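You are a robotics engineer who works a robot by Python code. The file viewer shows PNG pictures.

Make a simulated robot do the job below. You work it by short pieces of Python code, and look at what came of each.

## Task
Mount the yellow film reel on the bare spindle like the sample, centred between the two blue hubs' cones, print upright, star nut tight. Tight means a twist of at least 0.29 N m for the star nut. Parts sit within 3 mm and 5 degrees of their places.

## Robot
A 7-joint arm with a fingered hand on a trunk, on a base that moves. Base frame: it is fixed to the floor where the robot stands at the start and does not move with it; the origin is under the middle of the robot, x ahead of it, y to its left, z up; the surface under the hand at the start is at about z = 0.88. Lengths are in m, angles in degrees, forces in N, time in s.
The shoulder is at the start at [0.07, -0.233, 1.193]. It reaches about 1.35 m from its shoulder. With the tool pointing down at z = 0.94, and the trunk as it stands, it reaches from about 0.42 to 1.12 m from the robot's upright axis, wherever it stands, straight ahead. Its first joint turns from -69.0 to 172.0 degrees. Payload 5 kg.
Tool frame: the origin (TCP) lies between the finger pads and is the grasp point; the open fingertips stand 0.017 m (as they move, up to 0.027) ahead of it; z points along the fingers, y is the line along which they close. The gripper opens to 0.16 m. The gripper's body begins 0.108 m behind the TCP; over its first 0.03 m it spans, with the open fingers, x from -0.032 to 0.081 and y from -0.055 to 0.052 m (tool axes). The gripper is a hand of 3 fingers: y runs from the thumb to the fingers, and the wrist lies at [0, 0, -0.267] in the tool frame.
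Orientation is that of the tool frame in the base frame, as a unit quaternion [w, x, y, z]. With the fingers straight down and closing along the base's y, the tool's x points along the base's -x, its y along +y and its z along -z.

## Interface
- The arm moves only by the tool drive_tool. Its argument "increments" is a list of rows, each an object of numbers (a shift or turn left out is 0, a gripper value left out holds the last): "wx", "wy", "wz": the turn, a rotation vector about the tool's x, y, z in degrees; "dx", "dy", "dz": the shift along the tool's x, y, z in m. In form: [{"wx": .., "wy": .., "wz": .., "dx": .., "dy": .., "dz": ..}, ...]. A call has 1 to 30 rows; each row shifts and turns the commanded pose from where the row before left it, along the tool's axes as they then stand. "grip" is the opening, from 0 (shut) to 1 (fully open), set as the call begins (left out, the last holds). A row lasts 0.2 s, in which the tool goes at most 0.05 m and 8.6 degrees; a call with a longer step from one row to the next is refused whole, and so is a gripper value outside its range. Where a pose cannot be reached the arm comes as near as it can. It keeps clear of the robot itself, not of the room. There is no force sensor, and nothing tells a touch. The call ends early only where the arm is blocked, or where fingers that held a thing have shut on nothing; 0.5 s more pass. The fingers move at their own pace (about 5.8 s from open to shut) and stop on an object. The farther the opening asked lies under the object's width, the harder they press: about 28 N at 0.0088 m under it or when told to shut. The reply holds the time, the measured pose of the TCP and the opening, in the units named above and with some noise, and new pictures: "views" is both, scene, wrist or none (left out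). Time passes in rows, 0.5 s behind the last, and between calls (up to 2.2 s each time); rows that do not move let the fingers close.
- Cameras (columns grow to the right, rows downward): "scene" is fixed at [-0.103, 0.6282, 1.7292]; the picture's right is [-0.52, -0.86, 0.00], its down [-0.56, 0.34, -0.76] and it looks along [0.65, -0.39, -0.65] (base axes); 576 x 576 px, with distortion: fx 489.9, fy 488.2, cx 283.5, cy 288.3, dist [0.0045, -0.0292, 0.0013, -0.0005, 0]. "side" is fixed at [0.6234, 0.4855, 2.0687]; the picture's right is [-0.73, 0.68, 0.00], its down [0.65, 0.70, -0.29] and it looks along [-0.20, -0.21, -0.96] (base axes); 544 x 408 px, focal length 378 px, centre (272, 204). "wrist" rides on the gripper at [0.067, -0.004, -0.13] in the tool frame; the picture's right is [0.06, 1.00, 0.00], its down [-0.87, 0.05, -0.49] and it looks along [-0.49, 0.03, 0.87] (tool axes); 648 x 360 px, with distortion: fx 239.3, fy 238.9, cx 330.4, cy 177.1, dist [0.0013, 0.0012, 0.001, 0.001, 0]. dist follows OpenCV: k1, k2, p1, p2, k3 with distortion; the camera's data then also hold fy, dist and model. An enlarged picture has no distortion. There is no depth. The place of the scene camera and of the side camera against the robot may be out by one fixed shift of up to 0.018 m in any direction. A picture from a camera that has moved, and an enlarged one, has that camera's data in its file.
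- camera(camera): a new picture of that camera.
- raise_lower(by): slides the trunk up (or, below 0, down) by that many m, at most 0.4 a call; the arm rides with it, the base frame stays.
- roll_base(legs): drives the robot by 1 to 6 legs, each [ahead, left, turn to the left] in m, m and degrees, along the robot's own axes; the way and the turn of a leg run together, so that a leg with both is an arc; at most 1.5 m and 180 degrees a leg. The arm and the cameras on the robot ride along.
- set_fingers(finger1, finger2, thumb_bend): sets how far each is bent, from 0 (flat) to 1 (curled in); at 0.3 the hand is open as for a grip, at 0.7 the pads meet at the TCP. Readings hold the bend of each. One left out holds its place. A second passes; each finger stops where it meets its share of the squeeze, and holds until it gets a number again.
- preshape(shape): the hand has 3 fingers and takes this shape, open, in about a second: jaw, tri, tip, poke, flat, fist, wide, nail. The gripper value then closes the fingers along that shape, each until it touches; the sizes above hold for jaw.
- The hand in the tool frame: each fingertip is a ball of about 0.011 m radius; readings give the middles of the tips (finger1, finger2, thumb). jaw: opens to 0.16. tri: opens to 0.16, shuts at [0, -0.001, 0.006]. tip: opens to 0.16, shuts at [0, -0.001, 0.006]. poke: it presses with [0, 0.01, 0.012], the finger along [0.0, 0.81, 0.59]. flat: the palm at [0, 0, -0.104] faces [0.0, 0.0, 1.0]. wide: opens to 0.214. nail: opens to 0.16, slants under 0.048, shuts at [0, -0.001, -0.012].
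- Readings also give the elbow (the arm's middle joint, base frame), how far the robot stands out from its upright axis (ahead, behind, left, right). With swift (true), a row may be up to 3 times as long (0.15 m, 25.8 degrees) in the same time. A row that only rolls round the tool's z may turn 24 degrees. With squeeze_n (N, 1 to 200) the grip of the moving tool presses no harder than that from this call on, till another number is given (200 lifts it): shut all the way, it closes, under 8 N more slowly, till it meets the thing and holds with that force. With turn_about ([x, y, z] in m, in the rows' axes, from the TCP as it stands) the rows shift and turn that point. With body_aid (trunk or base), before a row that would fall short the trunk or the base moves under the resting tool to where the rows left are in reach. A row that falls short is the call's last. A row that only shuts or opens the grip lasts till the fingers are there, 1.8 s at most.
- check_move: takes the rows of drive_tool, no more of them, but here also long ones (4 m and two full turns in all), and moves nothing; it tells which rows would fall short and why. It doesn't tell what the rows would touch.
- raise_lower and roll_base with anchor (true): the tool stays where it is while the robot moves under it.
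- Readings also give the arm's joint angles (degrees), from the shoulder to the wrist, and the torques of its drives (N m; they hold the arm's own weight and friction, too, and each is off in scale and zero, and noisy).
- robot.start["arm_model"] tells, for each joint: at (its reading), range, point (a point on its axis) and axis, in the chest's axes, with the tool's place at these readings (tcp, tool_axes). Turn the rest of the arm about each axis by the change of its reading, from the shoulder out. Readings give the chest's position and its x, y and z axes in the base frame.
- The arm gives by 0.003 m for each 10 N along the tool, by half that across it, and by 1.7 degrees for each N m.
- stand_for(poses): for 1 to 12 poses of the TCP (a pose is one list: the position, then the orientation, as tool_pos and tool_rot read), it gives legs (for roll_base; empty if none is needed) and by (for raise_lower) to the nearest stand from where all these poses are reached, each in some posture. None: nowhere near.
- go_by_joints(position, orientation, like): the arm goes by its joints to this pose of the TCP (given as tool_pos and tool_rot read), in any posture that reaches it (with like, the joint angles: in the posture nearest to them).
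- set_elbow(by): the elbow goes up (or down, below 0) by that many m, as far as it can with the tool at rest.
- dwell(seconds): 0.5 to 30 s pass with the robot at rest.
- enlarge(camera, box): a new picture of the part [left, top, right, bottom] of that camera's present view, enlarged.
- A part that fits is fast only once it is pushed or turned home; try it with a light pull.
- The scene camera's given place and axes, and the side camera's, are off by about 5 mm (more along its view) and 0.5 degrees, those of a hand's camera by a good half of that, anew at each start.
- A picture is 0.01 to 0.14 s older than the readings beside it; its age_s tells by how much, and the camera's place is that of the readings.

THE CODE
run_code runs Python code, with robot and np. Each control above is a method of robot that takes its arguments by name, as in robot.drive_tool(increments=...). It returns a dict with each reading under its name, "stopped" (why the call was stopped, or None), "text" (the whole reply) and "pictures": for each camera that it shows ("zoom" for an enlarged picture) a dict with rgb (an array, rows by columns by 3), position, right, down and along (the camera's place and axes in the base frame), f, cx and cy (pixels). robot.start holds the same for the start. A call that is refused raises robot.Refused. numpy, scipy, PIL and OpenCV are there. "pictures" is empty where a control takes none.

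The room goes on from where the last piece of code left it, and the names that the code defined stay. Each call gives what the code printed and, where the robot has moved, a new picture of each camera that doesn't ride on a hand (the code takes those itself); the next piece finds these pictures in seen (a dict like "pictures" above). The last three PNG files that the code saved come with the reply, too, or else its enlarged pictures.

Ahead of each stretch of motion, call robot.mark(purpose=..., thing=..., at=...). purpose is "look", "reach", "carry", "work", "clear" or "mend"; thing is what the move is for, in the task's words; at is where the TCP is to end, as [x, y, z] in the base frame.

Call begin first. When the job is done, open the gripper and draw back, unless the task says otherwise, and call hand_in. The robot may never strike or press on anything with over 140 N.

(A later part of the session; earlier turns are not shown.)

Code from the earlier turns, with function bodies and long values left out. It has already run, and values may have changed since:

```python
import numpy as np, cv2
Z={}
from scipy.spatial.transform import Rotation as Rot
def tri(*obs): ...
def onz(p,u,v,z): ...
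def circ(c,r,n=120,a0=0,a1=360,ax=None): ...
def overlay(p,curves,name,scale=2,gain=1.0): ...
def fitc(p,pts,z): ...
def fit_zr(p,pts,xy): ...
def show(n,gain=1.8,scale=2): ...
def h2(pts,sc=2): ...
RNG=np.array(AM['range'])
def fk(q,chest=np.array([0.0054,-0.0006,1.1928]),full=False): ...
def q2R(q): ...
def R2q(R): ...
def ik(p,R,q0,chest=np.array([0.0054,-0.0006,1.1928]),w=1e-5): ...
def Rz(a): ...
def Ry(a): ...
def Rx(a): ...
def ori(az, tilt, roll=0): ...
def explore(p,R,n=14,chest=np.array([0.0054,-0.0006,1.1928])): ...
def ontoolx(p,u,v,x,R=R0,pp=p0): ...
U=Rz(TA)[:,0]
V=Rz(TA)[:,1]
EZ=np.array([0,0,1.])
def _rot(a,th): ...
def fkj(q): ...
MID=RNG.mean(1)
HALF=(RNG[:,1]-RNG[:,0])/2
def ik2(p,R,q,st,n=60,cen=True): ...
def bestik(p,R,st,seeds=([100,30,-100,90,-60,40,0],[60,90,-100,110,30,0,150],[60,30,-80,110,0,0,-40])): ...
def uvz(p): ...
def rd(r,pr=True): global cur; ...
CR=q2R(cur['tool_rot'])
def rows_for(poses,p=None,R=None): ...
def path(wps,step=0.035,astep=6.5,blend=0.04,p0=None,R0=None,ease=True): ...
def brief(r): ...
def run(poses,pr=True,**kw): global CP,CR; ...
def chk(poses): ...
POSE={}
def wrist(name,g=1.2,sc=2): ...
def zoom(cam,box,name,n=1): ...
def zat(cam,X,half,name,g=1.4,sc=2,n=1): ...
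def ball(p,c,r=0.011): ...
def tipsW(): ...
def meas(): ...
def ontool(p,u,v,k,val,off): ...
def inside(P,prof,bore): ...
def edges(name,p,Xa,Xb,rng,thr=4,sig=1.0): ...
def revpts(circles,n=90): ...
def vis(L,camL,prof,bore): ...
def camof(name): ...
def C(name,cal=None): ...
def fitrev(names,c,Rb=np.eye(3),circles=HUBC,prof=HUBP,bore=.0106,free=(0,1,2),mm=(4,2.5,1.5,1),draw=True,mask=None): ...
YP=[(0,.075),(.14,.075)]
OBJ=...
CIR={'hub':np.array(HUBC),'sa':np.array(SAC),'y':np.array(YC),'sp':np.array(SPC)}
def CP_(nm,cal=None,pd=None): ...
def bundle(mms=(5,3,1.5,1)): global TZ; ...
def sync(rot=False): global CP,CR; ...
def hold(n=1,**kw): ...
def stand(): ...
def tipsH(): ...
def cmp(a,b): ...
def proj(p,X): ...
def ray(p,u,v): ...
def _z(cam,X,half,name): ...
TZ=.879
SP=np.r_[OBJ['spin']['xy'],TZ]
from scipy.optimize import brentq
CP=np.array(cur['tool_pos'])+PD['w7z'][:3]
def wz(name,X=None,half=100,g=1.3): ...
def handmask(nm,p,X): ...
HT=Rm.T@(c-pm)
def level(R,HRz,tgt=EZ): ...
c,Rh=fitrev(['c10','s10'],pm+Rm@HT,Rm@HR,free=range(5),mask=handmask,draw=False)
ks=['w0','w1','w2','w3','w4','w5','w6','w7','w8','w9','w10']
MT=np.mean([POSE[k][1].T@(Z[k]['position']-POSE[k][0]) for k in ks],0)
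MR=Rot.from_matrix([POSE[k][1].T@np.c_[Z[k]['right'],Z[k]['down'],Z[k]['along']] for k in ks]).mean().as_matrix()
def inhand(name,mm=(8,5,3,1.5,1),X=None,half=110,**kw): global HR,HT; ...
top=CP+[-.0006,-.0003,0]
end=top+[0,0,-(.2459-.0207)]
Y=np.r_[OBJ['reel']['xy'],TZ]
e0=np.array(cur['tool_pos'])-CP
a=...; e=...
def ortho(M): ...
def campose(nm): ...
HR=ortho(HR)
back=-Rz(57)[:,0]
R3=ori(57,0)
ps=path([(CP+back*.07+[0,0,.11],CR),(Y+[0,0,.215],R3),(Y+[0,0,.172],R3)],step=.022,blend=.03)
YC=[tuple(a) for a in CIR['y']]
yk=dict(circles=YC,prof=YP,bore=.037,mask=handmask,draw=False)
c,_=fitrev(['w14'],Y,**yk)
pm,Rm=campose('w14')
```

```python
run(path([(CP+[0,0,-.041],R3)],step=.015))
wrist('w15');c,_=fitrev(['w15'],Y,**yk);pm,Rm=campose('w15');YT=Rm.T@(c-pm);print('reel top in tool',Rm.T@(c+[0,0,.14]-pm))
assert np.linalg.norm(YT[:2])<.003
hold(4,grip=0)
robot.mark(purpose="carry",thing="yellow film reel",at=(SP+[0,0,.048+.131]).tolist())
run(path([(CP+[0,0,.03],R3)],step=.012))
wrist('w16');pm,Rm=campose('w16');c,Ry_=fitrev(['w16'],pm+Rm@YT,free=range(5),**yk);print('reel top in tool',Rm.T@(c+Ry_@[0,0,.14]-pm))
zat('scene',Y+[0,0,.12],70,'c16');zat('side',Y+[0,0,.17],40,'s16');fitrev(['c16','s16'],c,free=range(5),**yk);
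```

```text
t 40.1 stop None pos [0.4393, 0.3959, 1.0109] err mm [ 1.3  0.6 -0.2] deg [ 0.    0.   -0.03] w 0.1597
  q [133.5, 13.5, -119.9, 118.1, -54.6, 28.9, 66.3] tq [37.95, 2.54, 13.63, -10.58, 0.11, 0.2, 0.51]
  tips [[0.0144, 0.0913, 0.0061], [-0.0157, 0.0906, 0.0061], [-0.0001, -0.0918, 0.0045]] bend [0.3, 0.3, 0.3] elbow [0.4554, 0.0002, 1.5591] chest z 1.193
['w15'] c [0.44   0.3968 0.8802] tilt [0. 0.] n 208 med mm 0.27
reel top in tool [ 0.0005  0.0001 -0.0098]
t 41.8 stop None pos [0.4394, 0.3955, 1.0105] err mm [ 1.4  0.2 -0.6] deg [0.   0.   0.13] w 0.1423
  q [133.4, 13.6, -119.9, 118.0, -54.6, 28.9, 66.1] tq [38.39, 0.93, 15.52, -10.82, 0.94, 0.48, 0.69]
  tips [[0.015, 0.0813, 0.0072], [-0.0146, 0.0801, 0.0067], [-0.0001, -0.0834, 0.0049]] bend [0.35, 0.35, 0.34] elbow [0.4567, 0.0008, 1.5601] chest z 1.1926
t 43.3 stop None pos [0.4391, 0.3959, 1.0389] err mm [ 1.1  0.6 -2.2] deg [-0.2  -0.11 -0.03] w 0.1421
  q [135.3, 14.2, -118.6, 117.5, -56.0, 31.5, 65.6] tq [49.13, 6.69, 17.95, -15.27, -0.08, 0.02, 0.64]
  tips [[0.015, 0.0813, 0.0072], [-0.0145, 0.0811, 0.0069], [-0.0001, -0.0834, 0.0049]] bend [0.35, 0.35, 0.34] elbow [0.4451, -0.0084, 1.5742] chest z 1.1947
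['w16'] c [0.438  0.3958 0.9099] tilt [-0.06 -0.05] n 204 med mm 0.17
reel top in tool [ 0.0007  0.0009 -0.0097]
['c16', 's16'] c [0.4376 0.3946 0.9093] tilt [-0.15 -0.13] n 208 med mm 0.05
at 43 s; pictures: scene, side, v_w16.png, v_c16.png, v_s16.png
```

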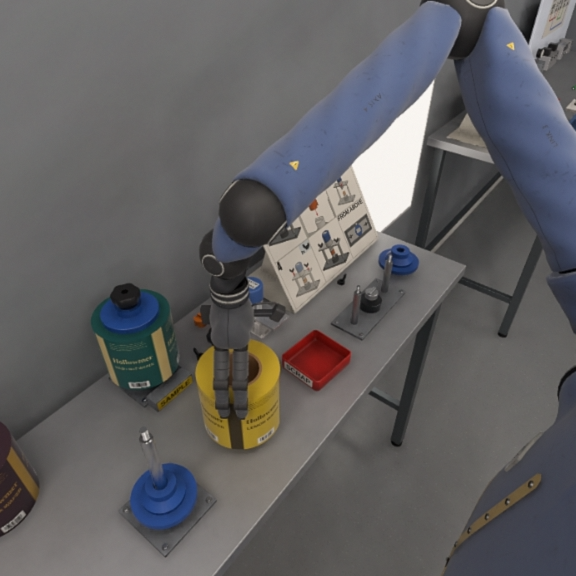

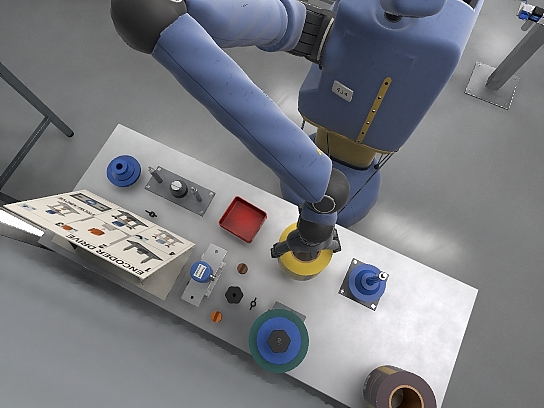

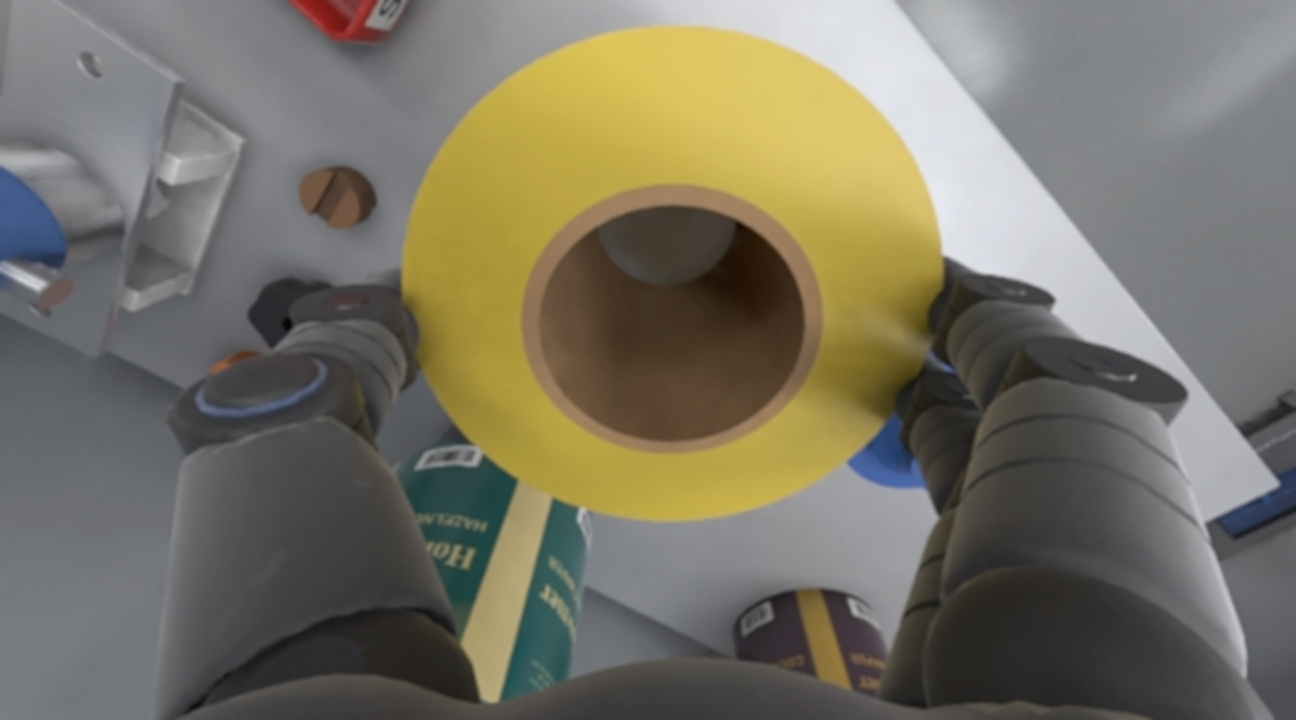

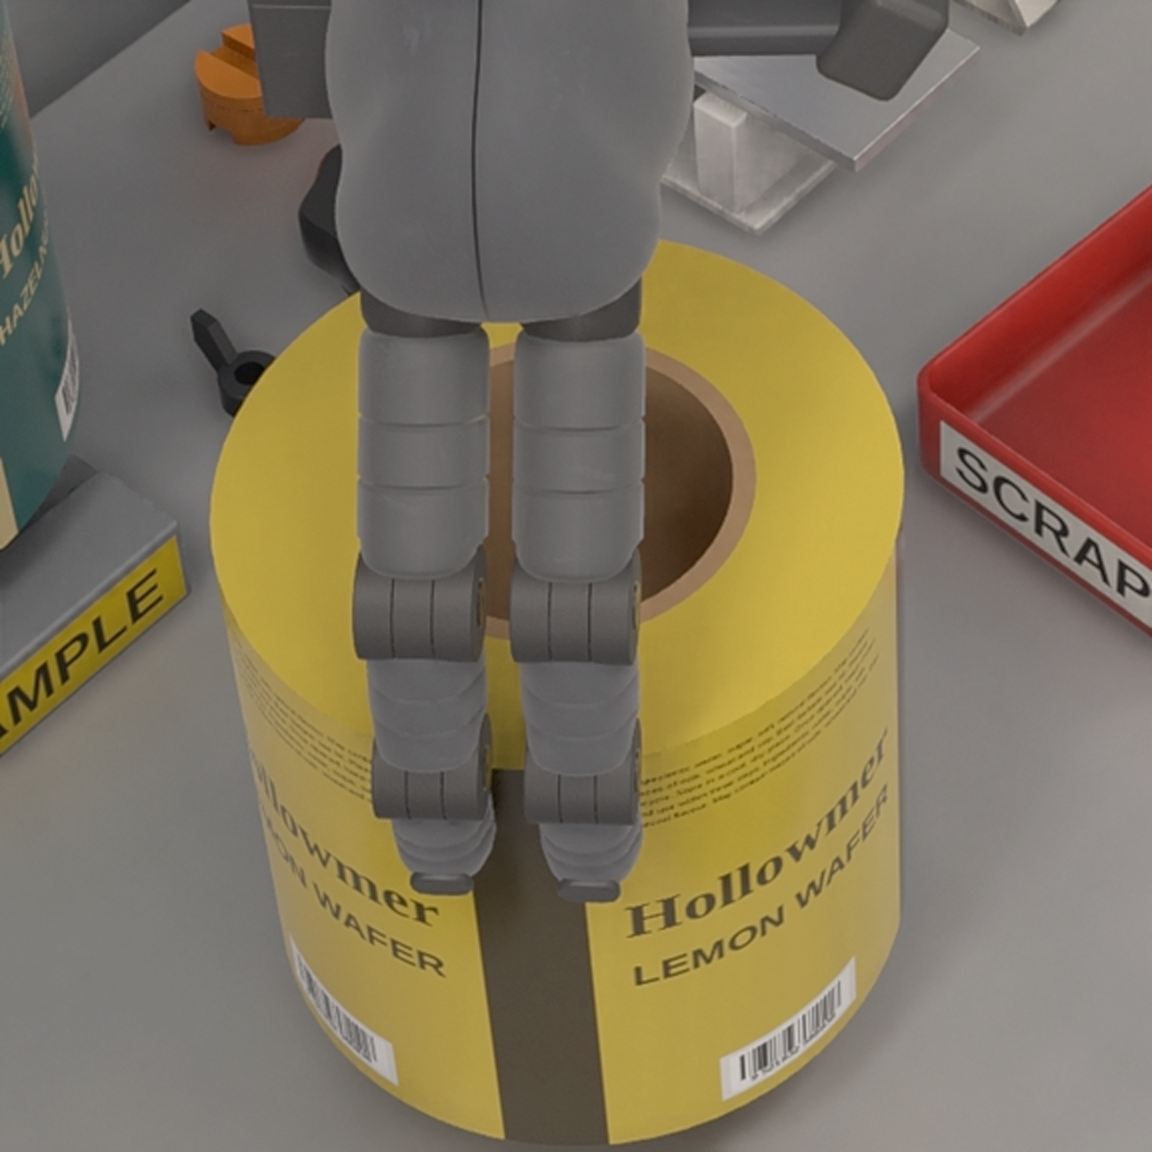

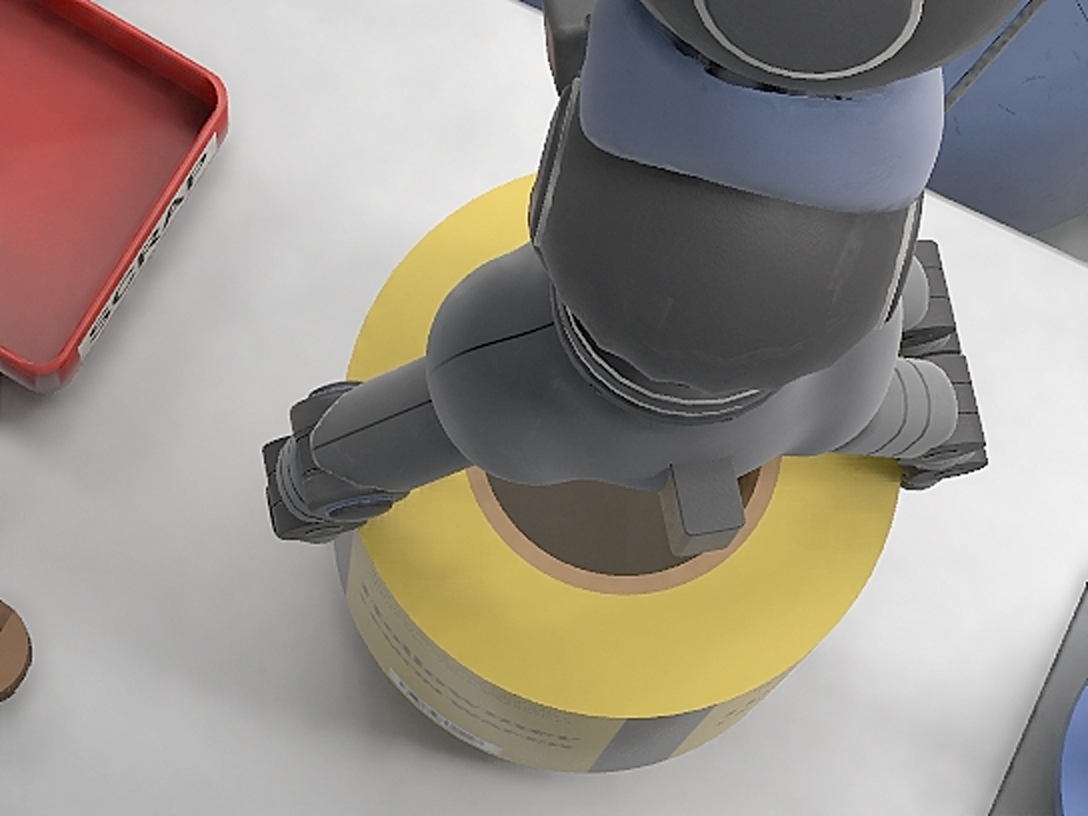

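```python
def azim(nm,uv,z,xy): d=onz(C(nm),*uv,z)[:2]-xy;return np.degrees(np.arctan2(d[1],d[0]))%360
sa=[azim('a2',uv,TZ+.189,OBJ['sample']['xy']) for uv in h2([(158,775),(250,841),(829,790),(946,705)])]
ya=[azim('z2',uv,TZ+.14,Y[:2]) for uv in [(230,393),(275,395)]]+[azim('b2',uv,TZ+.14,Y[:2]) for uv in [(272,348),(312,342)]]
print(np.round(sa),np.round(ya))
dy=((np.mean(sa[2:])-np.mean(ya[:2]))+45)%90-45;print(dy)
YT=np.array([.0005,.0008,.1303]);R4=Rz(dy)@R3
def yp(h): return SP+[0,0,h]-R4@YT+[-.0007,-.0003,.0015]
ps=path([(np.r_[CP[:2]+[-.008,.018],yp(.275)[2]],Rz(dy*.4)@R3),(yp(.275),R4),(yp(.09),R4)],step=.032,blend=.035)
print(np.array([[np.linalg.norm((p-SP)[:2]),p[2]-.132-TZ-.236] for p,R in ps]).round(3).T)
chk(ps);run(ps)
wrist('w17');pm,Rm=campose('w17');c,Ry_=fitrev(['w17'],pm+Rm@YT,free=range(5),**yk);print('reel top in tool',Rm.T@(c+Ry_@[0,0,.14]-pm))
zat('scene',SP+[0,0,.14],75,'c17');zat('side',SP+[0,0,.2],40,'s17');c,_=fitrev(['c17','s17'],c,free=range(5),**yk);print((c-SP)*1e3)
```

```text
[102. 120. 192. 211.] [138. 156.  47.  62.]
-35.6735258839895
[[ 0.207  0.205  0.202  0.2    0.197  0.195  0.193  0.19   0.178  0.156  0.125  0.094  0.063  0.033  0.011  0.001  0.001  0.001  0.001  0.001  0.001  0.001]
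 [-0.197 -0.176 -0.145 -0.115 -0.084 -0.053 -0.022  0.008  0.029  0.038  0.039  0.039  0.039  0.038  0.029  0.008 -0.023 -0.053 -0.084 -0.115 -0.136 -0.146]]
22 rows: every row is in reach
fingertips at the last pose, as now bent (base frame): [[0.31, 0.654, 1.093], [0.338, 0.665, 1.093], [0.384, 0.506, 1.095]]
t 48.9 stop None pos [0.3547, 0.5819, 1.0993] err mm [ 1.1 -1.9 -2.6] deg [-0.04  0.23  0.1 ] w 0.1425
  q [132.9, -2.5, -106.6, 99.4, -63.5, 39.1, 104.4] tq [47.83, 18.78, 18.02, -18.86, -0.08, 0.36, 0.35]
  tips [[0.015, 0.0813, 0.0072], [-0.0145, 0.0811, 0.0069], [0.0001, -0.0821, 0.0051]] bend [0.35, 0.35, 0.35] elbow [0.4017, 0.1511, 1.5646] chest z 1.1919
['w17'] c [0.3534 0.5836 0.9696] tilt [-0.02  0.02] n 200 med mm 0.25
reel top in tool [ 0.0007  0.0011 -0.0096]
['c17', 's17'] c [0.3513 0.583  0.9694] tilt [-0.1   0.19] n 239 med mm 0.07
[-2.313  -1.689  89.2822]
at 49 s; pictures: scene, side, v_w17.png, v_c17.png, v_s17.png
```

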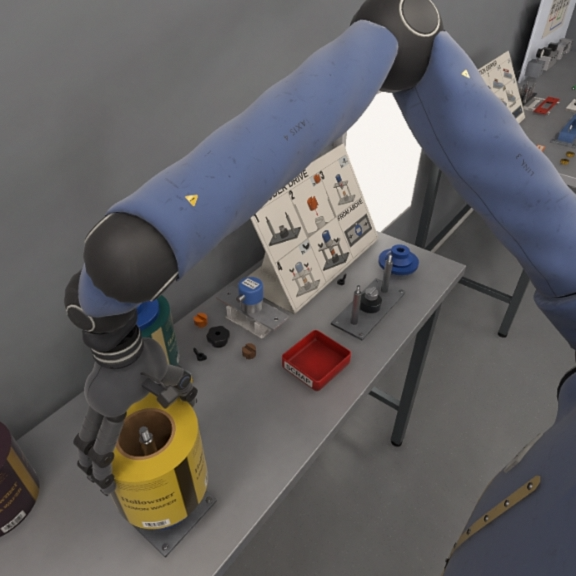

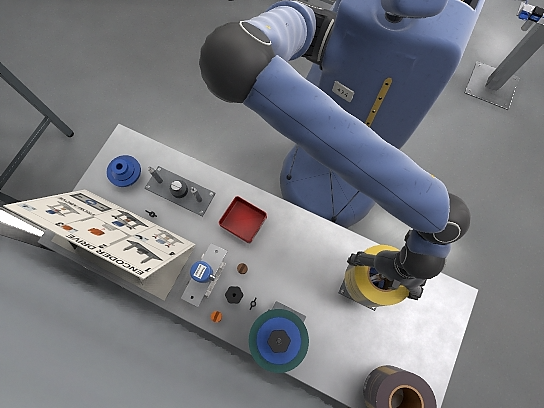

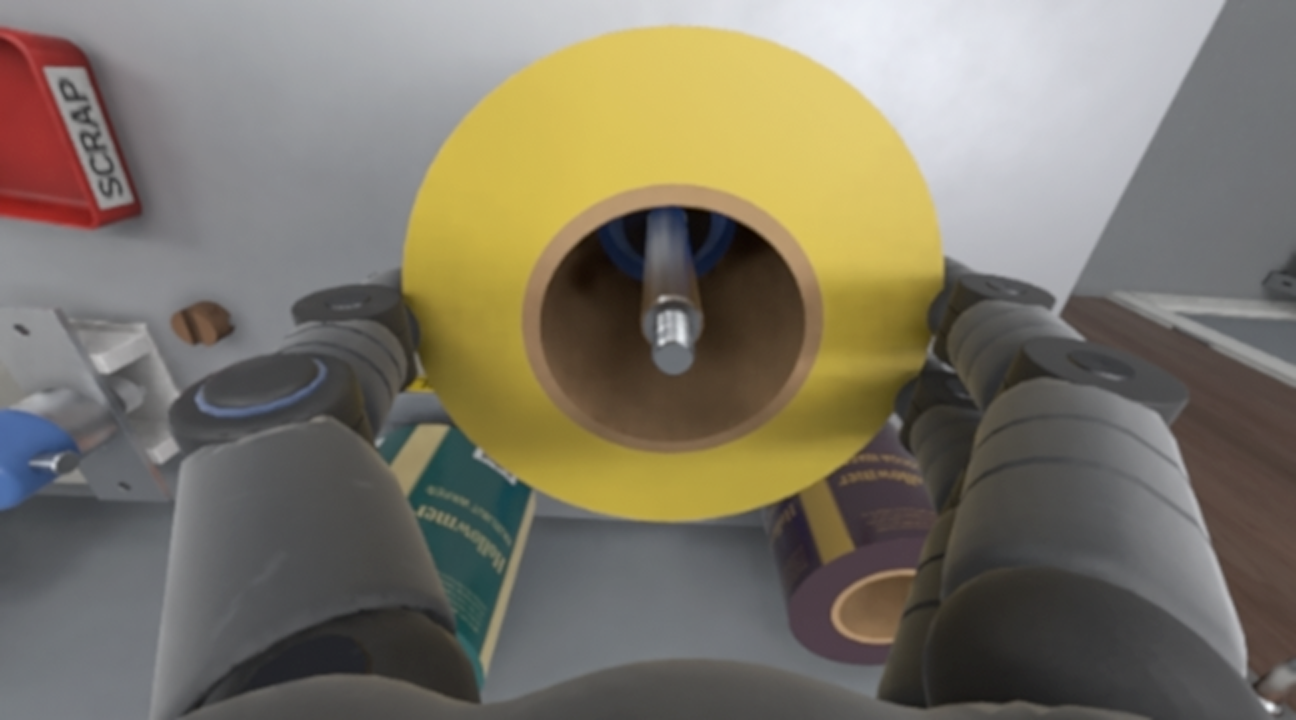

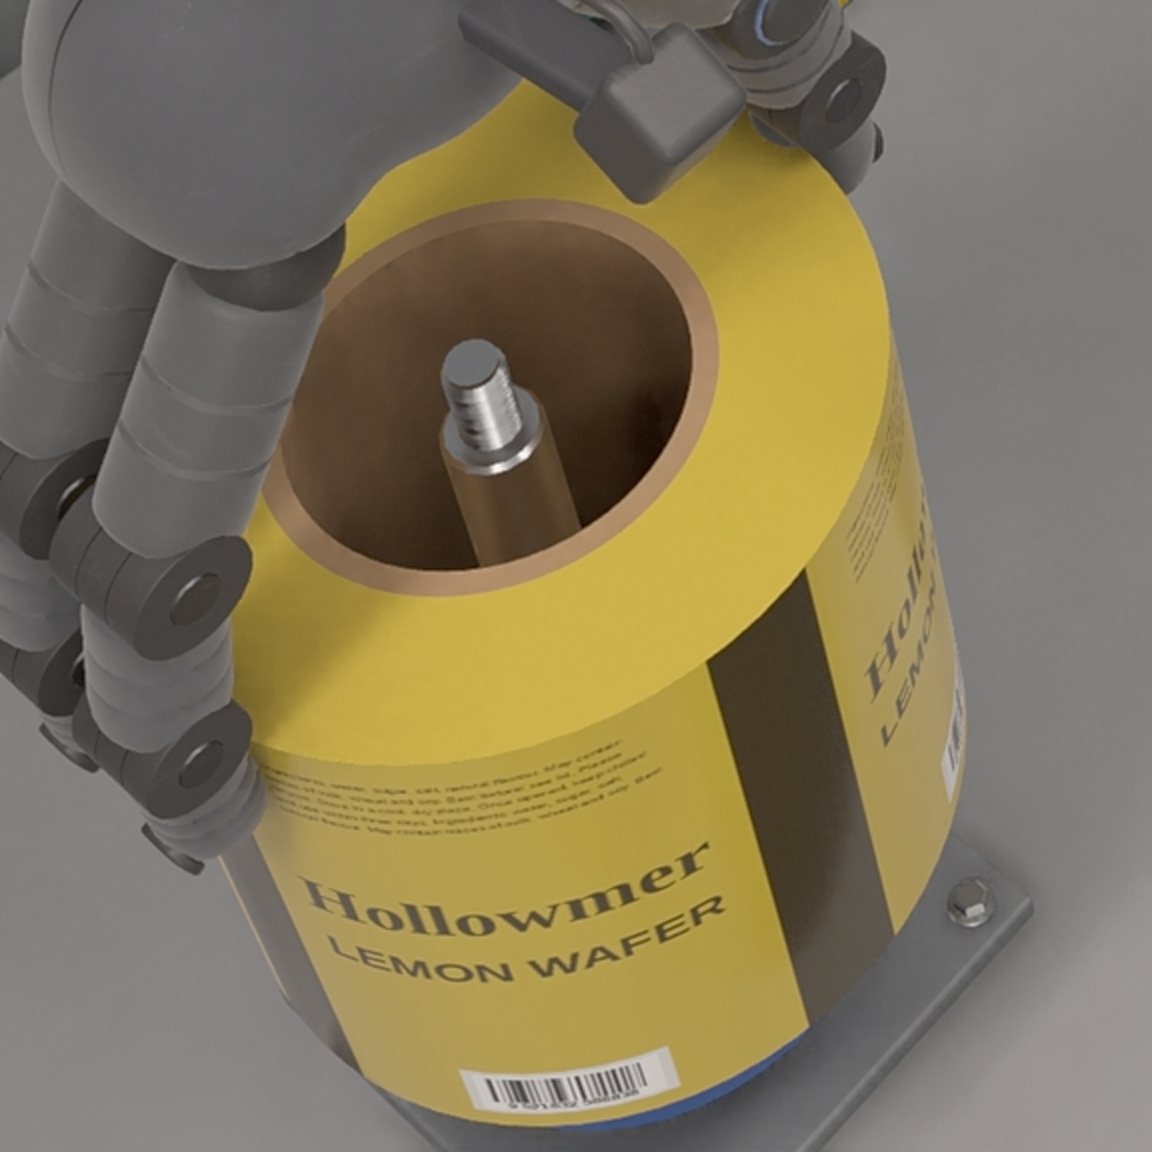

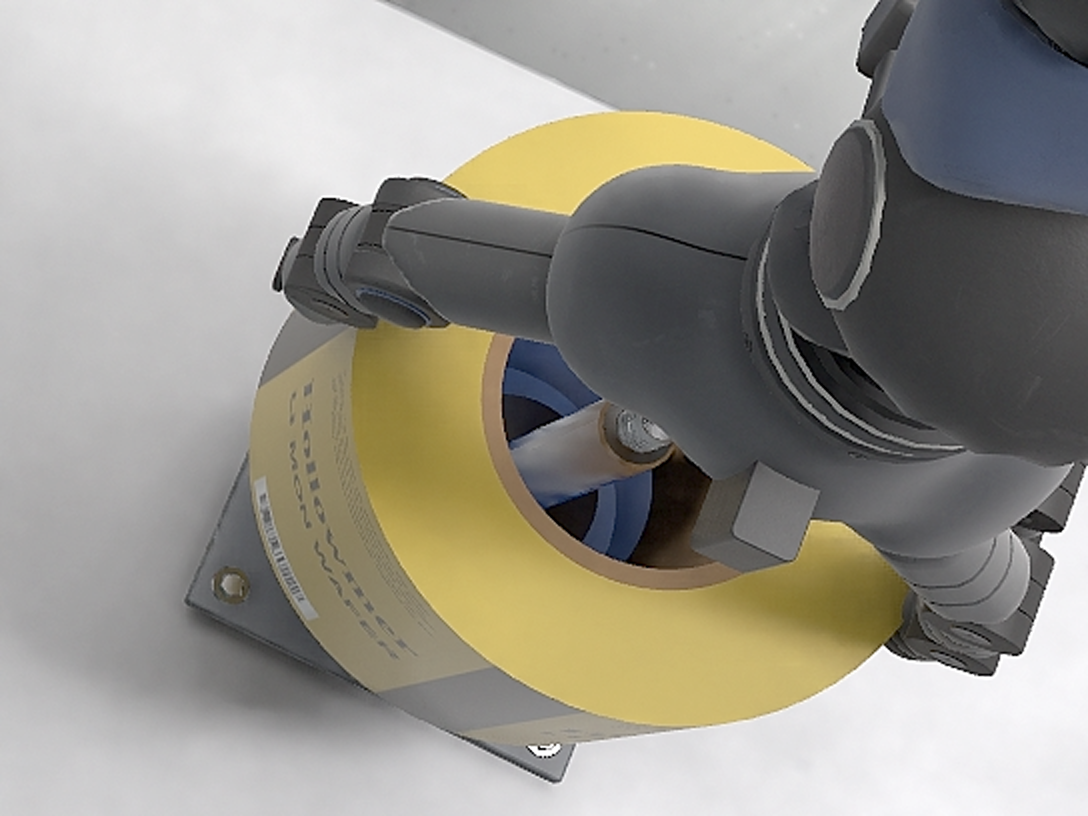

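```python
g=CP+[.002,.0016,0]
run(path([(g+[0,0,-.016],R4),(g+[0,0,-.0423],R4)],step=.009,blend=.003))
zat('scene',SP+[0,0,.11],75,'c18');zat('side',SP+[0,0,.16],40,'s18');c,_=fitrev(['c18','s18'],SP+[0,0,.049],free=range(5),**yk);print((c-SP)*1e3)
assert abs(c[2]-TZ-.0485)<.002
robot.mark(purpose="clear",thing="yellow film reel",at=(CP+[0,0,.12]).tolist())
hold(1,grip=1)
zat('scene',SP+[0,0,.11],75,'c18');zat('side',SP+[0,0,.16],40,'s18');c,_=fitrev(['c18','s18'],SP+[0,0,.049],free=range(5),**yk);print((c-SP)*1e3)
H2=np.r_[OBJ['hub2']['xy'],TZ]
zat('scene',H2+[0,0,.03],48,'c19');zat('side',H2+[0,0,.03],36,'s19');fitrev(['c19','s19'],H2,draw=False)
print('leg',onz('side',70,134,0),onz('side',30,170,0),onz('scene',428,141,.88),onz('scene',575,185,.88))
```

```text
t 50.6 stop None pos [0.356, 0.5854, 1.06] err mm [0.4 0.  0.4] deg [-0.02  0.11  0.1 ] w 0.1425
  q [130.2, -3.2, -107.9, 100.4, -62.1, 35.8, 105.6] tq [46.77, 16.86, 17.35, -17.73, -0.01, 0.1, 0.36]
  tips [[0.015, 0.0813, 0.0072], [-0.0145, 0.0811, 0.0069], [0.0001, -0.0821, 0.0051]] bend [0.35, 0.35, 0.35] elbow [0.4148, 0.1657, 1.5463] chest z 1.1921
['c18', 's18'] c [0.3542 0.5857 0.9293] tilt [-0.06  0.06] n 235 med mm 0.03
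[ 0.612   1.0728 49.1996]
t 51.8 stop None pos [0.3557, 0.5851, 1.0593] err mm [ 0.1 -0.3 -0.3] deg [-0.04  0.23  0.1 ] w 0.1597
  q [130.0, -3.1, -107.9, 100.4, -62.1, 35.7, 105.6] tq [40.05, 12.81, 14.49, -13.2, -0.1, 0.21, 0.5]
  tips [[0.0148, 0.0903, 0.0057], [-0.0158, 0.0909, 0.0061], [-0.0006, -0.0922, 0.0058]] bend [0.3, 0.3, 0.3] elbow [0.4165, 0.1646, 1.5436] chest z 1.1923
['c18', 's18'] c [0.3542 0.5857 0.9293] tilt [-0.02  0.04] n 234 med mm 0.03
[ 0.5885  1.06   49.1975]
['c19', 's19'] c [ 0.6708 -0.2121  0.88  ] tilt [0. 0.] n 822 med mm 0.06
leg [ 0.7805 -1.1349  0.    ] [ 1.0857 -1.099   0.    ] [ 1.2336 -0.8728  0.88  ] [ 0.6923 -1.0616  0.88  ]
at 52 s; pictures: scene, side, v_s18.png, v_c19.png, v_s19.png
```

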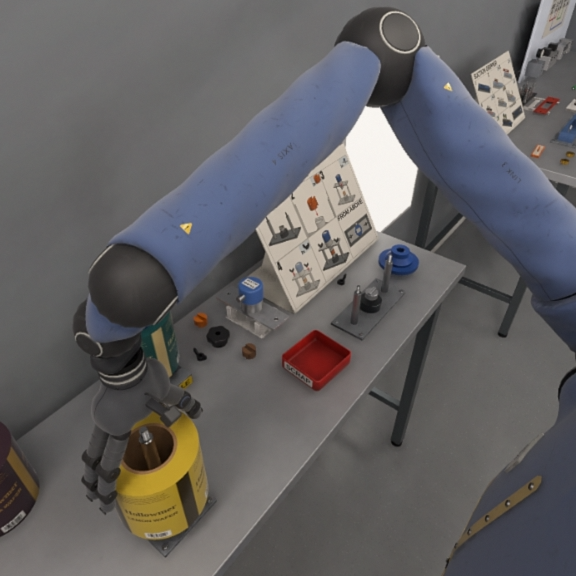

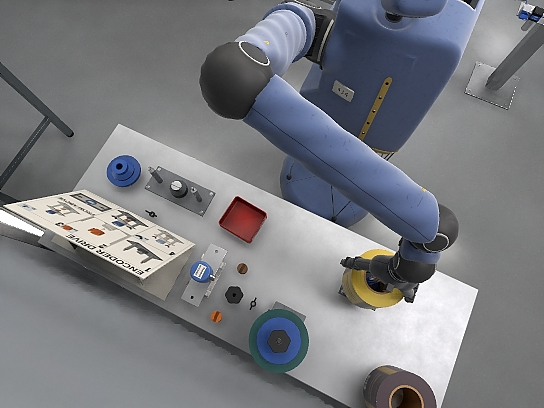

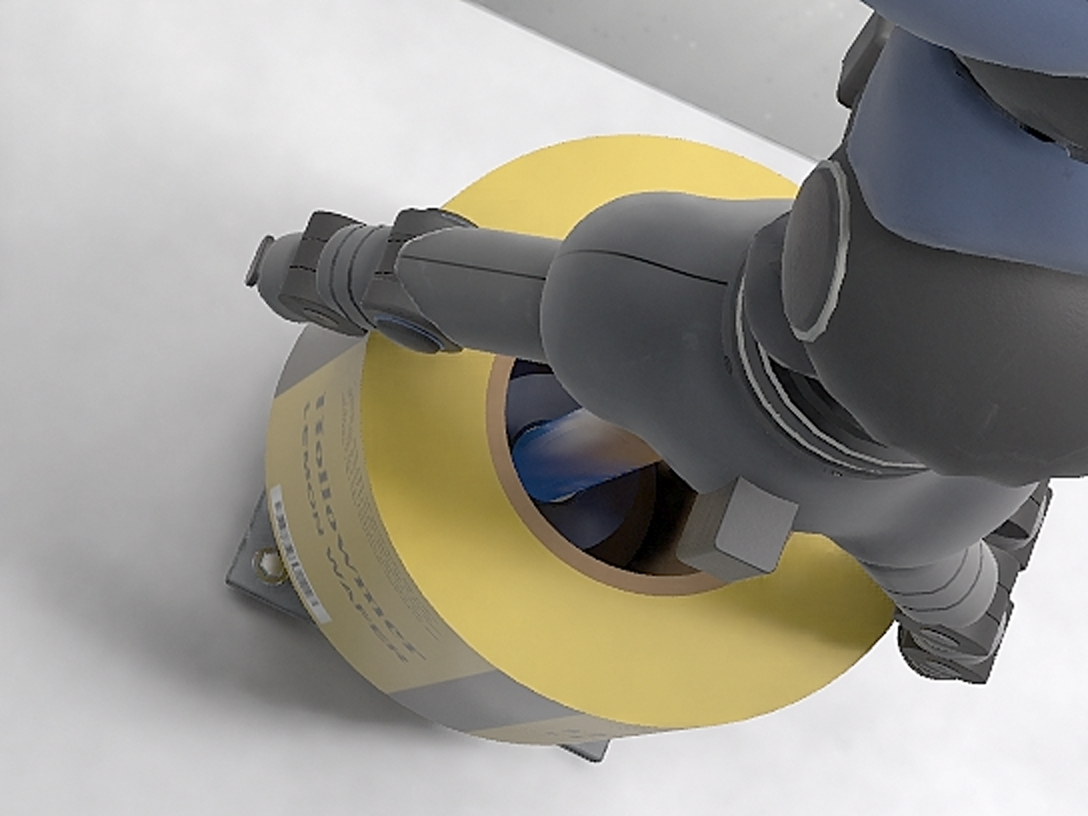

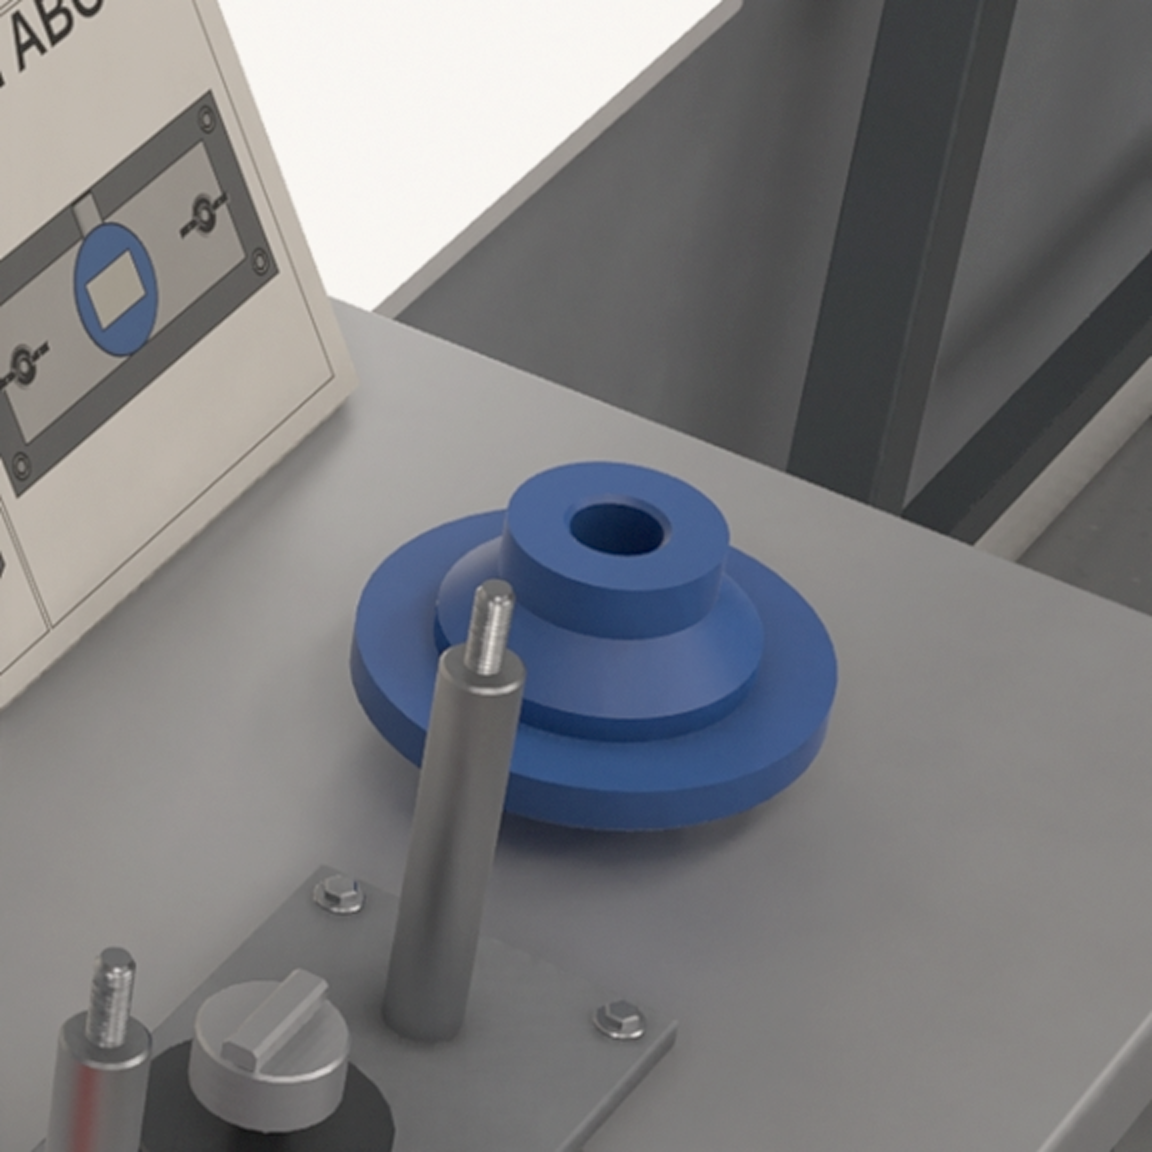

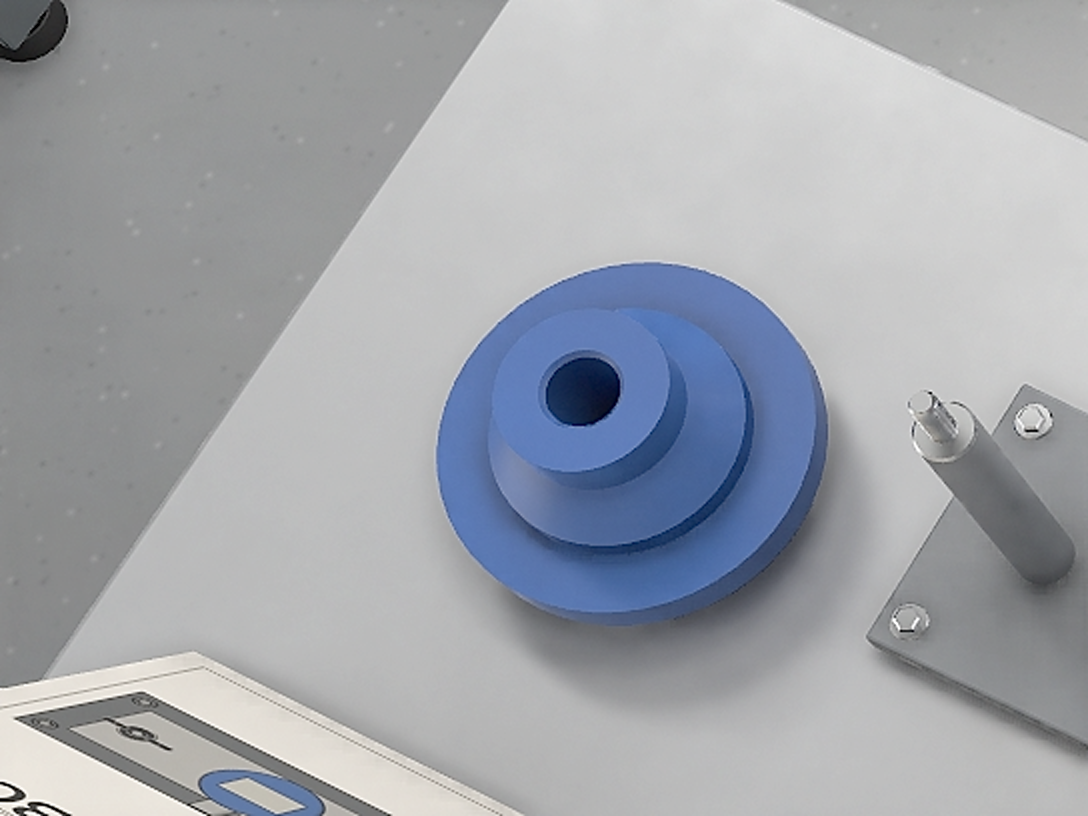

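```python
def boxd(P,lo,hi):
    d=np.maximum(np.array(lo)-P,P-np.array(hi));return np.linalg.norm(np.maximum(d,0),axis=1)+np.minimum(d.max(1),0)
def cyld(P,c,r,z):
    d=np.c_[np.linalg.norm(P[:,:2]-c[:2],axis=1)-r,P[:,2]-z];return np.linalg.norm(np.maximum(d,0),axis=1)+np.minimum(d.max(1),0)
print('table corner',uvz(onz(C('side'),118,124,.88)),'post',uvz(tri((C('z4'),225,225),(C('z6'),345,165))[0]),'H2',uvz(H2),'sign',uvz(onz(C('c19'),177,200,.88)),uvz(tri((C('scene'),245,205),(C('side'),141,283))[0]))
print('plate',uvz(onz(C('s19'),433,319,.886)),uvz(onz(C('s19'),513,192,.886)))
def clear(q,st):
    p,R,pts,J=fkj(q);Rb=Rz(st[2]);c=np.array([st[0],st[1],st[3]]);pts=pts@Rb.T+c;p=Rb@p+c;R=Rb@R
    S=[]
    for a,b,r,nm in((pts[2],pts[3],.07,'upper'),(pts[3],pts[4],.055,'fore'),(pts[4],pts[5],.052,'wrist'),(pts[5],p+R@[0,0,-.17],.04,'neck')):
        S+=[(a+(b-a)*k,r,nm) for k in np.linspace(0,1,7)]
    S+=[(p+R@t,r,'hand') for t,r in(([0,.03,-.13],.033),([0,-.03,-.13],.033),([.07,0,-.135],.018),([-.035,0,-.12],.01),([.015,.11,0],.012),([-.015,.08,0.006],.011),([0,-.08,0.005],.011),([0,-.075,-.06],.015),([-.015,.075,-.06],.015))]
    P=np.array([uvz(a[0]) for a in S]);r=np.array([a[1] for a in S])
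    O={'table':boxd(P,[.4,-.56,0],[.875,.76,.88]),'sign':np.maximum(boxd(P,[.655,-.53,.88],[.85,-.1,1.14]),((P[:,2]-.88)*.16-(P[:,0]-.655)*.255)/.301),
       'reel':cyld(P,uvz(SP),.075,1.07),'stud':cyld(P,uvz(SP),.01,1.117),'sample':cyld(P,uvz(np.r_[OBJ['sample']['xy'],0]),.075,1.13),'wall':.88-P[:,0],
       'posts':boxd(P,[.51,-.325,.88],[.54,-.15,1.01]),'enc':boxd(P,[.62,-.08,.88],[.82,.03,1.0])}
    k=min(O,key=lambda k:(O[k]-r).min());i=(O[k]-r).argmin();ia=min(((O[k][:28]-r[:28]).min(),k) for k in O)
    return round((O[k]-r).min(),3),k,S[i][2],round(ia[0],3),uvz(pts[3]).round(2)
def sim(ps,q=None,st=None,every=3,g=.02):
    q=np.array(cur['joint angles'] if q is None else q,float);st=st or stand();Rb=Rz(st[2]);c=np.array([st[0],st[1],st[3]])
    for i,(p,R) in enumerate(ps):
        p=Rb.T@(p-c);R=Rb.T@R
        for it in range(12):
            pp,RR,pts,J=fkj(q);e=np.r_[p-pp,0.3*Rot.from_matrix(R@RR.T).as_rotvec()]
            Jp=J.T@np.linalg.inv(J@J.T+1e-4*np.eye(6));d=Jp@e
            if it<8:d+=(np.eye(7)-Jp@J)@(-g*((q-MID)/HALF)**9)
            q=np.clip(q+np.degrees(d*min(1,.1/np.abs(d).max())),RNG[:,0],RNG[:,1])
        if i%every==0 or i==len(ps)-1:print(i,q.round(0),round(np.linalg.norm(e),3),*clear(q,st))
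    return q
F2=np.array([-.015,.0650,.0063]);TH=np.array([0,-.0660,.005]);PM=(F2+TH)/2
def grasp2(az,phi=10):
    rl=brentq(lambda a:(ori(az,90-phi,a)@(F2-TH))[2],150,200);return ori(az,90-phi,rl),rl
def W(u,v,z):return U*u+V*v+EZ*z
R5,rl=grasp2(45);G2=H2+[0,0,.021]-R5@PM;print(rl,G2)
ap=Rz(45)[:,0]
wps=[(CP+[0,0,.125],R4),(W(.55,.1,1.2),ori(45,5,70)),(W(.58,-.25,1.17),ori(50,35,125)),(G2-ap*.02+[0,0,.15],ori(47,70,165)),(G2-ap*.015+[0,0,.05],R5)]
ps=path(wps,step=.04,astep=7.5,blend=.04);qg=sim(ps+path([(G2,R5)],p0=ps[-1][0],R0=R5));chk(ps);
```

```text
table corner [ 0.407 -0.562  0.88 ] post [ 0.5263 -0.3147  1.005 ] H2 [ 0.5518 -0.4363  0.8801] sign [ 0.6622 -0.5249  0.88  ] [ 0.8204 -0.1113  1.1314]
plate [ 0.571  -0.3497  0.886 ] [ 0.4814 -0.3496  0.886 ]
173.36825739542172 [ 0.6675 -0.2147  0.9095]
0 [ 131.   -3. -108.  100.  -62.   37.  105.] 0.0 -0.006 reel hand 0.086 [0.44 0.   1.55]
3 [ 137.   -2. -106.   96.  -66.   45.  101.] 0.0 0.069 stud hand 0.183 [ 0.4  -0.01  1.6 ]
6 [ 138.   10. -106.  105.  -68.   43.  114.] 0.0 0.064 stud hand 0.225 [ 0.39 -0.12  1.61]
9 [ 140.   21. -108.  113.  -70.   40.  126.] 0.0 0.122 sample hand 0.262 [ 0.36 -0.23  1.6 ]
12 [ 143.   34. -111.  120.  -72.   37.  135.] 0.0 0.133 sample hand 0.303 [ 0.32 -0.35  1.57]
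15 [ 144.   52. -114.  125.  -72.   29.  143.] 0.0 0.157 posts hand 0.307 [ 0.24 -0.48  1.49]
18 [ 146.   69. -115.  127.  -74.   21.  146.] 0.0 0.119 posts hand 0.278 [ 0.16 -0.57  1.38]
21 [ 146.   86. -114.  126.  -75.   14.  148.] 0.0 0.094 posts hand 0.241 [ 0.07 -0.62  1.25]
24 [ 143.  105. -111.  126.  -67.   12.  149.] 0.0 0.055 posts hand 0.197 [-0.04 -0.61  1.1 ]
27 [ 141.  120. -113.  123.  -57.   13.  149.] 0.0 0.041 posts hand 0.203 [-0.13 -0.56  0.99]
30 [ 143.  132. -125.  121.  -44.   13.  145.] 0.0 0.035 posts hand 0.087 [-0.18 -0.5   0.9 ]
33 [ 143.  133. -130.  119.  -40.   14.  143.] 0.0 0.031 posts hand 0.045 [-0.19 -0.49  0.89]
35 [ 143.  134. -133.  118.  -38.   14.  141.] 0.0 0.006 table hand 0.019 [-0.19 -0.49  0.89]
32 rows: every row is in reach
fingertips at the last pose, as now bent (base frame): [[0.726, -0.281, 0.984], [0.725, -0.287, 0.954], [0.594, -0.159, 0.948]]
at 52 s; pictures: scene, side
```

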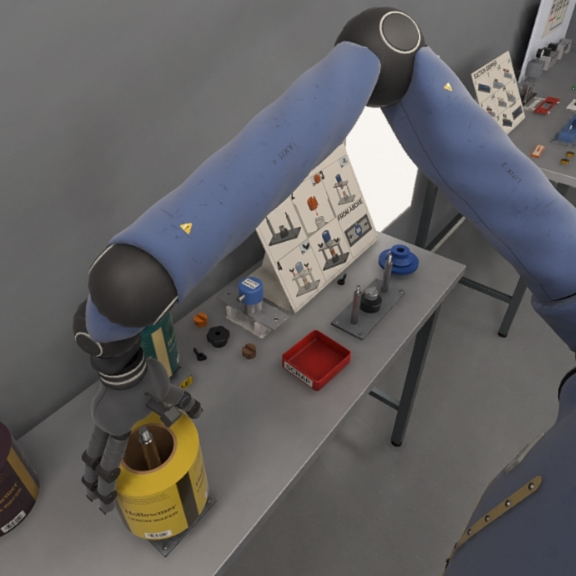

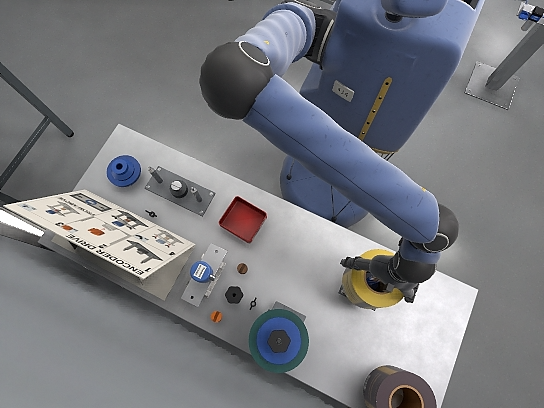

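```python
def flipR(az,ang,Rg=None,az0=45): return Rz(az)@Rx(-ang)@Rz(-az0)@(R5 if Rg is None else Rg)
def backpath(azf,p0,R0_,hov=.291):
    Rf=flipR(azf,180,R0_);pf=SP+[0,0,hov]-Rf@PM
    w=[(p0+[0,0,.07]-ap*.01,R0_),(W(.52,-.43,1.12),flipR(48,10,R0_)),(W(.54,-.25,1.19),flipR(62,65,R0_)),(W(.55,0,1.2),flipR(90,140,R0_)),(W(.54,.22,1.2),Rf),(pf+[0,0,.025],Rf),(pf,Rf)]
    return path(w,p0=p0,R0=R0_,step=.04,astep=7.5,blend=.04),Rf,pf
for azf in (100,):
    pb,Rf,pf=backpath(azf,G2,R5)
    sim(pb+path([(pf-[0,0,.08],Rf)],p0=pf,R0=Rf),q=qg)
allp=ps[3::4]+[(G2,R5)]+pb[2::3]+[(pf,Rf),(pf-[0,0,.08],Rf)];print(len(allp));chk(allp);
```

```text
0 [ 142.  133. -132.  119.  -38.   14.  142.] 0.0 0.019 table hand 0.032 [-0.19 -0.49  0.89]
3 [ 140.  129. -120.  123.  -41.   14.  149.] 0.0 0.03 posts hand 0.137 [-0.19 -0.52  0.93]
6 [ 138.  125. -111.  127.  -44.   14.  148.] 0.0 0.078 posts hand 0.216 [-0.17 -0.54  0.97]
9 [ 138.  123. -113.  133.  -38.   10.  132.] 0.0 0.078 posts hand 0.19 [-0.16 -0.55  0.98]
12 [ 138.  118. -115.  138.  -33.    6.  115.] 0.0 0.087 posts hand 0.182 [-0.13 -0.57  1.01]
15 [ 138.  115. -122.  141.  -22.    4.   94.] 0.0 0.091 posts hand 0.168 [-0.11 -0.59  1.03]
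18 [ 137.  108. -132.  141.   -6.    5.   70.] 0.0 0.091 posts hand 0.147 [-0.07 -0.6   1.07]
21 [ 131.   96. -136.  140.    8.    9.   48.] 0.0 0.106 posts hand 0.133 [ 0.   -0.62  1.15]
24 [ 123.   84. -133.  139.   17.   10.   28.] 0.0 0.119 posts wrist 0.119 [ 0.1  -0.62  1.22]
27 [ 112.   68. -127.  138.   27.    6.    5.] 0.0 0.097 posts wrist 0.097 [ 0.24 -0.57  1.26]
30 [ 107.   53. -121.  135.   30.    1.  -11.] 0.0 0.085 posts fore 0.085 [ 0.37 -0.49  1.28]
33 [ 102.   39. -116.  132.   31.  -10.  -13.] 0.0 0.088 reel hand 0.116 [ 0.46 -0.39  1.27]
36 [  97.   32. -114.  129.   32.  -13.  -17.] 0.0 0.032 reel hand 0.076 [ 0.5  -0.33  1.24]
39 [  92.   32. -115.  128.   34.  -11.  -22.] 0.0 0.022 reel hand 0.056 [ 0.51 -0.33  1.2 ]
41 [  89.   32. -115.  127.   34.  -10.  -25.] 0.0 0.009 reel hand 0.031 [ 0.51 -0.33  1.17]
23
23 rows: every row is in reach
fingertips at the last pose, as now bent (base frame): [[0.267, 0.575, 1.057], [0.263, 0.57, 1.086], [0.444, 0.599, 1.092]]
at 52 s; pictures: scene, side
```

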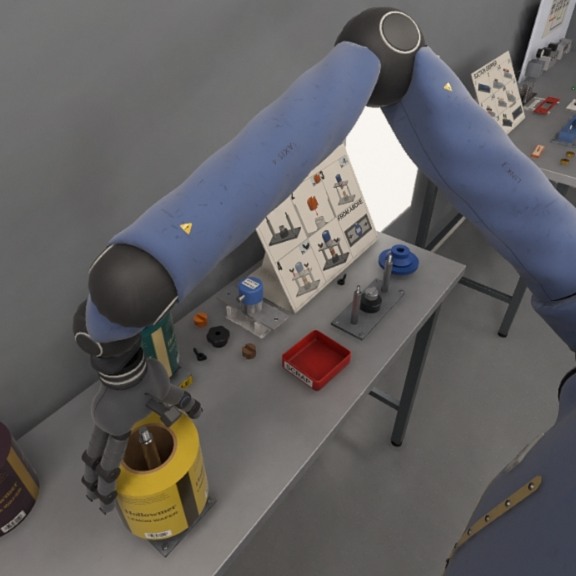

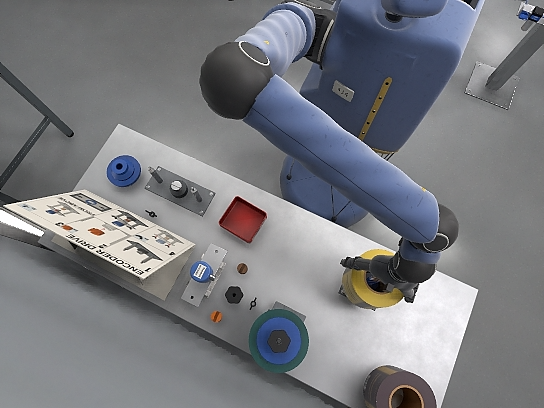

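```python
ps=path(wps,step=.043,astep=8.2,blend=.04);print(len(ps),(ps[0][0]-CP),(ps[1][0]-CP),(ps[2][0]-CP),(ps[3][0]-CP))
robot.mark(purpose="reach",thing="upper blue hub",at=G2.tolist())
run(ps)
print(clear(np.array(cur['joint angles']),stand()))
wz('w20',X=H2+[0,0,.03],half=110);wrist('w20f');zat('scene',H2+[0,0,.05]-ap*.05,60,'c20');zat('side',H2+[0,0,.05]-ap*.05,44,'s20')
c,Rh=fitrev(['w20'],H2,free=range(5),mask=handmask,draw=False);c2,_=fitrev(['c20','s20'],H2,mask=handmask,draw=False)
pm,Rm=campose('w20');print(pm,pm-c+c2)
```

```text
30 [0.     0.     0.0141] [0.     0.     0.0423] [0.     0.     0.0845] [ 0.0046 -0.0112  0.1152]
t 58.9 stop None pos [0.6561, -0.2263, 0.9599] err mm [-0.7 -1.   0.4] deg [ 0.08 -0.09  0.09] w 0.1597
  q [145.6, 134.6, -126.2, 121.2, -45.1, 12.5, 144.4] tq [0.74, -33.1, 15.83, 6.79, 3.08, 0.87, 0.56]
  tips [[0.0148, 0.0903, 0.0057], [-0.0158, 0.0909, 0.0061], [-0.0006, -0.0922, 0.0058]] bend [0.3, 0.3, 0.3] elbow [0.0046, -0.5137, 0.8733] chest z 1.1943
(np.float64(0.035), 'posts', 'hand', np.float64(0.08), array([-0.18, -0.49,  0.88]))
['w20'] c [ 0.6701 -0.2107  0.8792] tilt [-0.03 -0.16] n 384 med mm 0.13
['c20', 's20'] c [ 0.6708 -0.2119  0.8801] tilt [0. 0.] n 761 med mm 0.02
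[ 0.6567 -0.226   0.9589] [ 0.6573 -0.2272  0.9597]
at 59 s; pictures: scene, side, v_w20f.png, v_c20.png, v_s20.png
```

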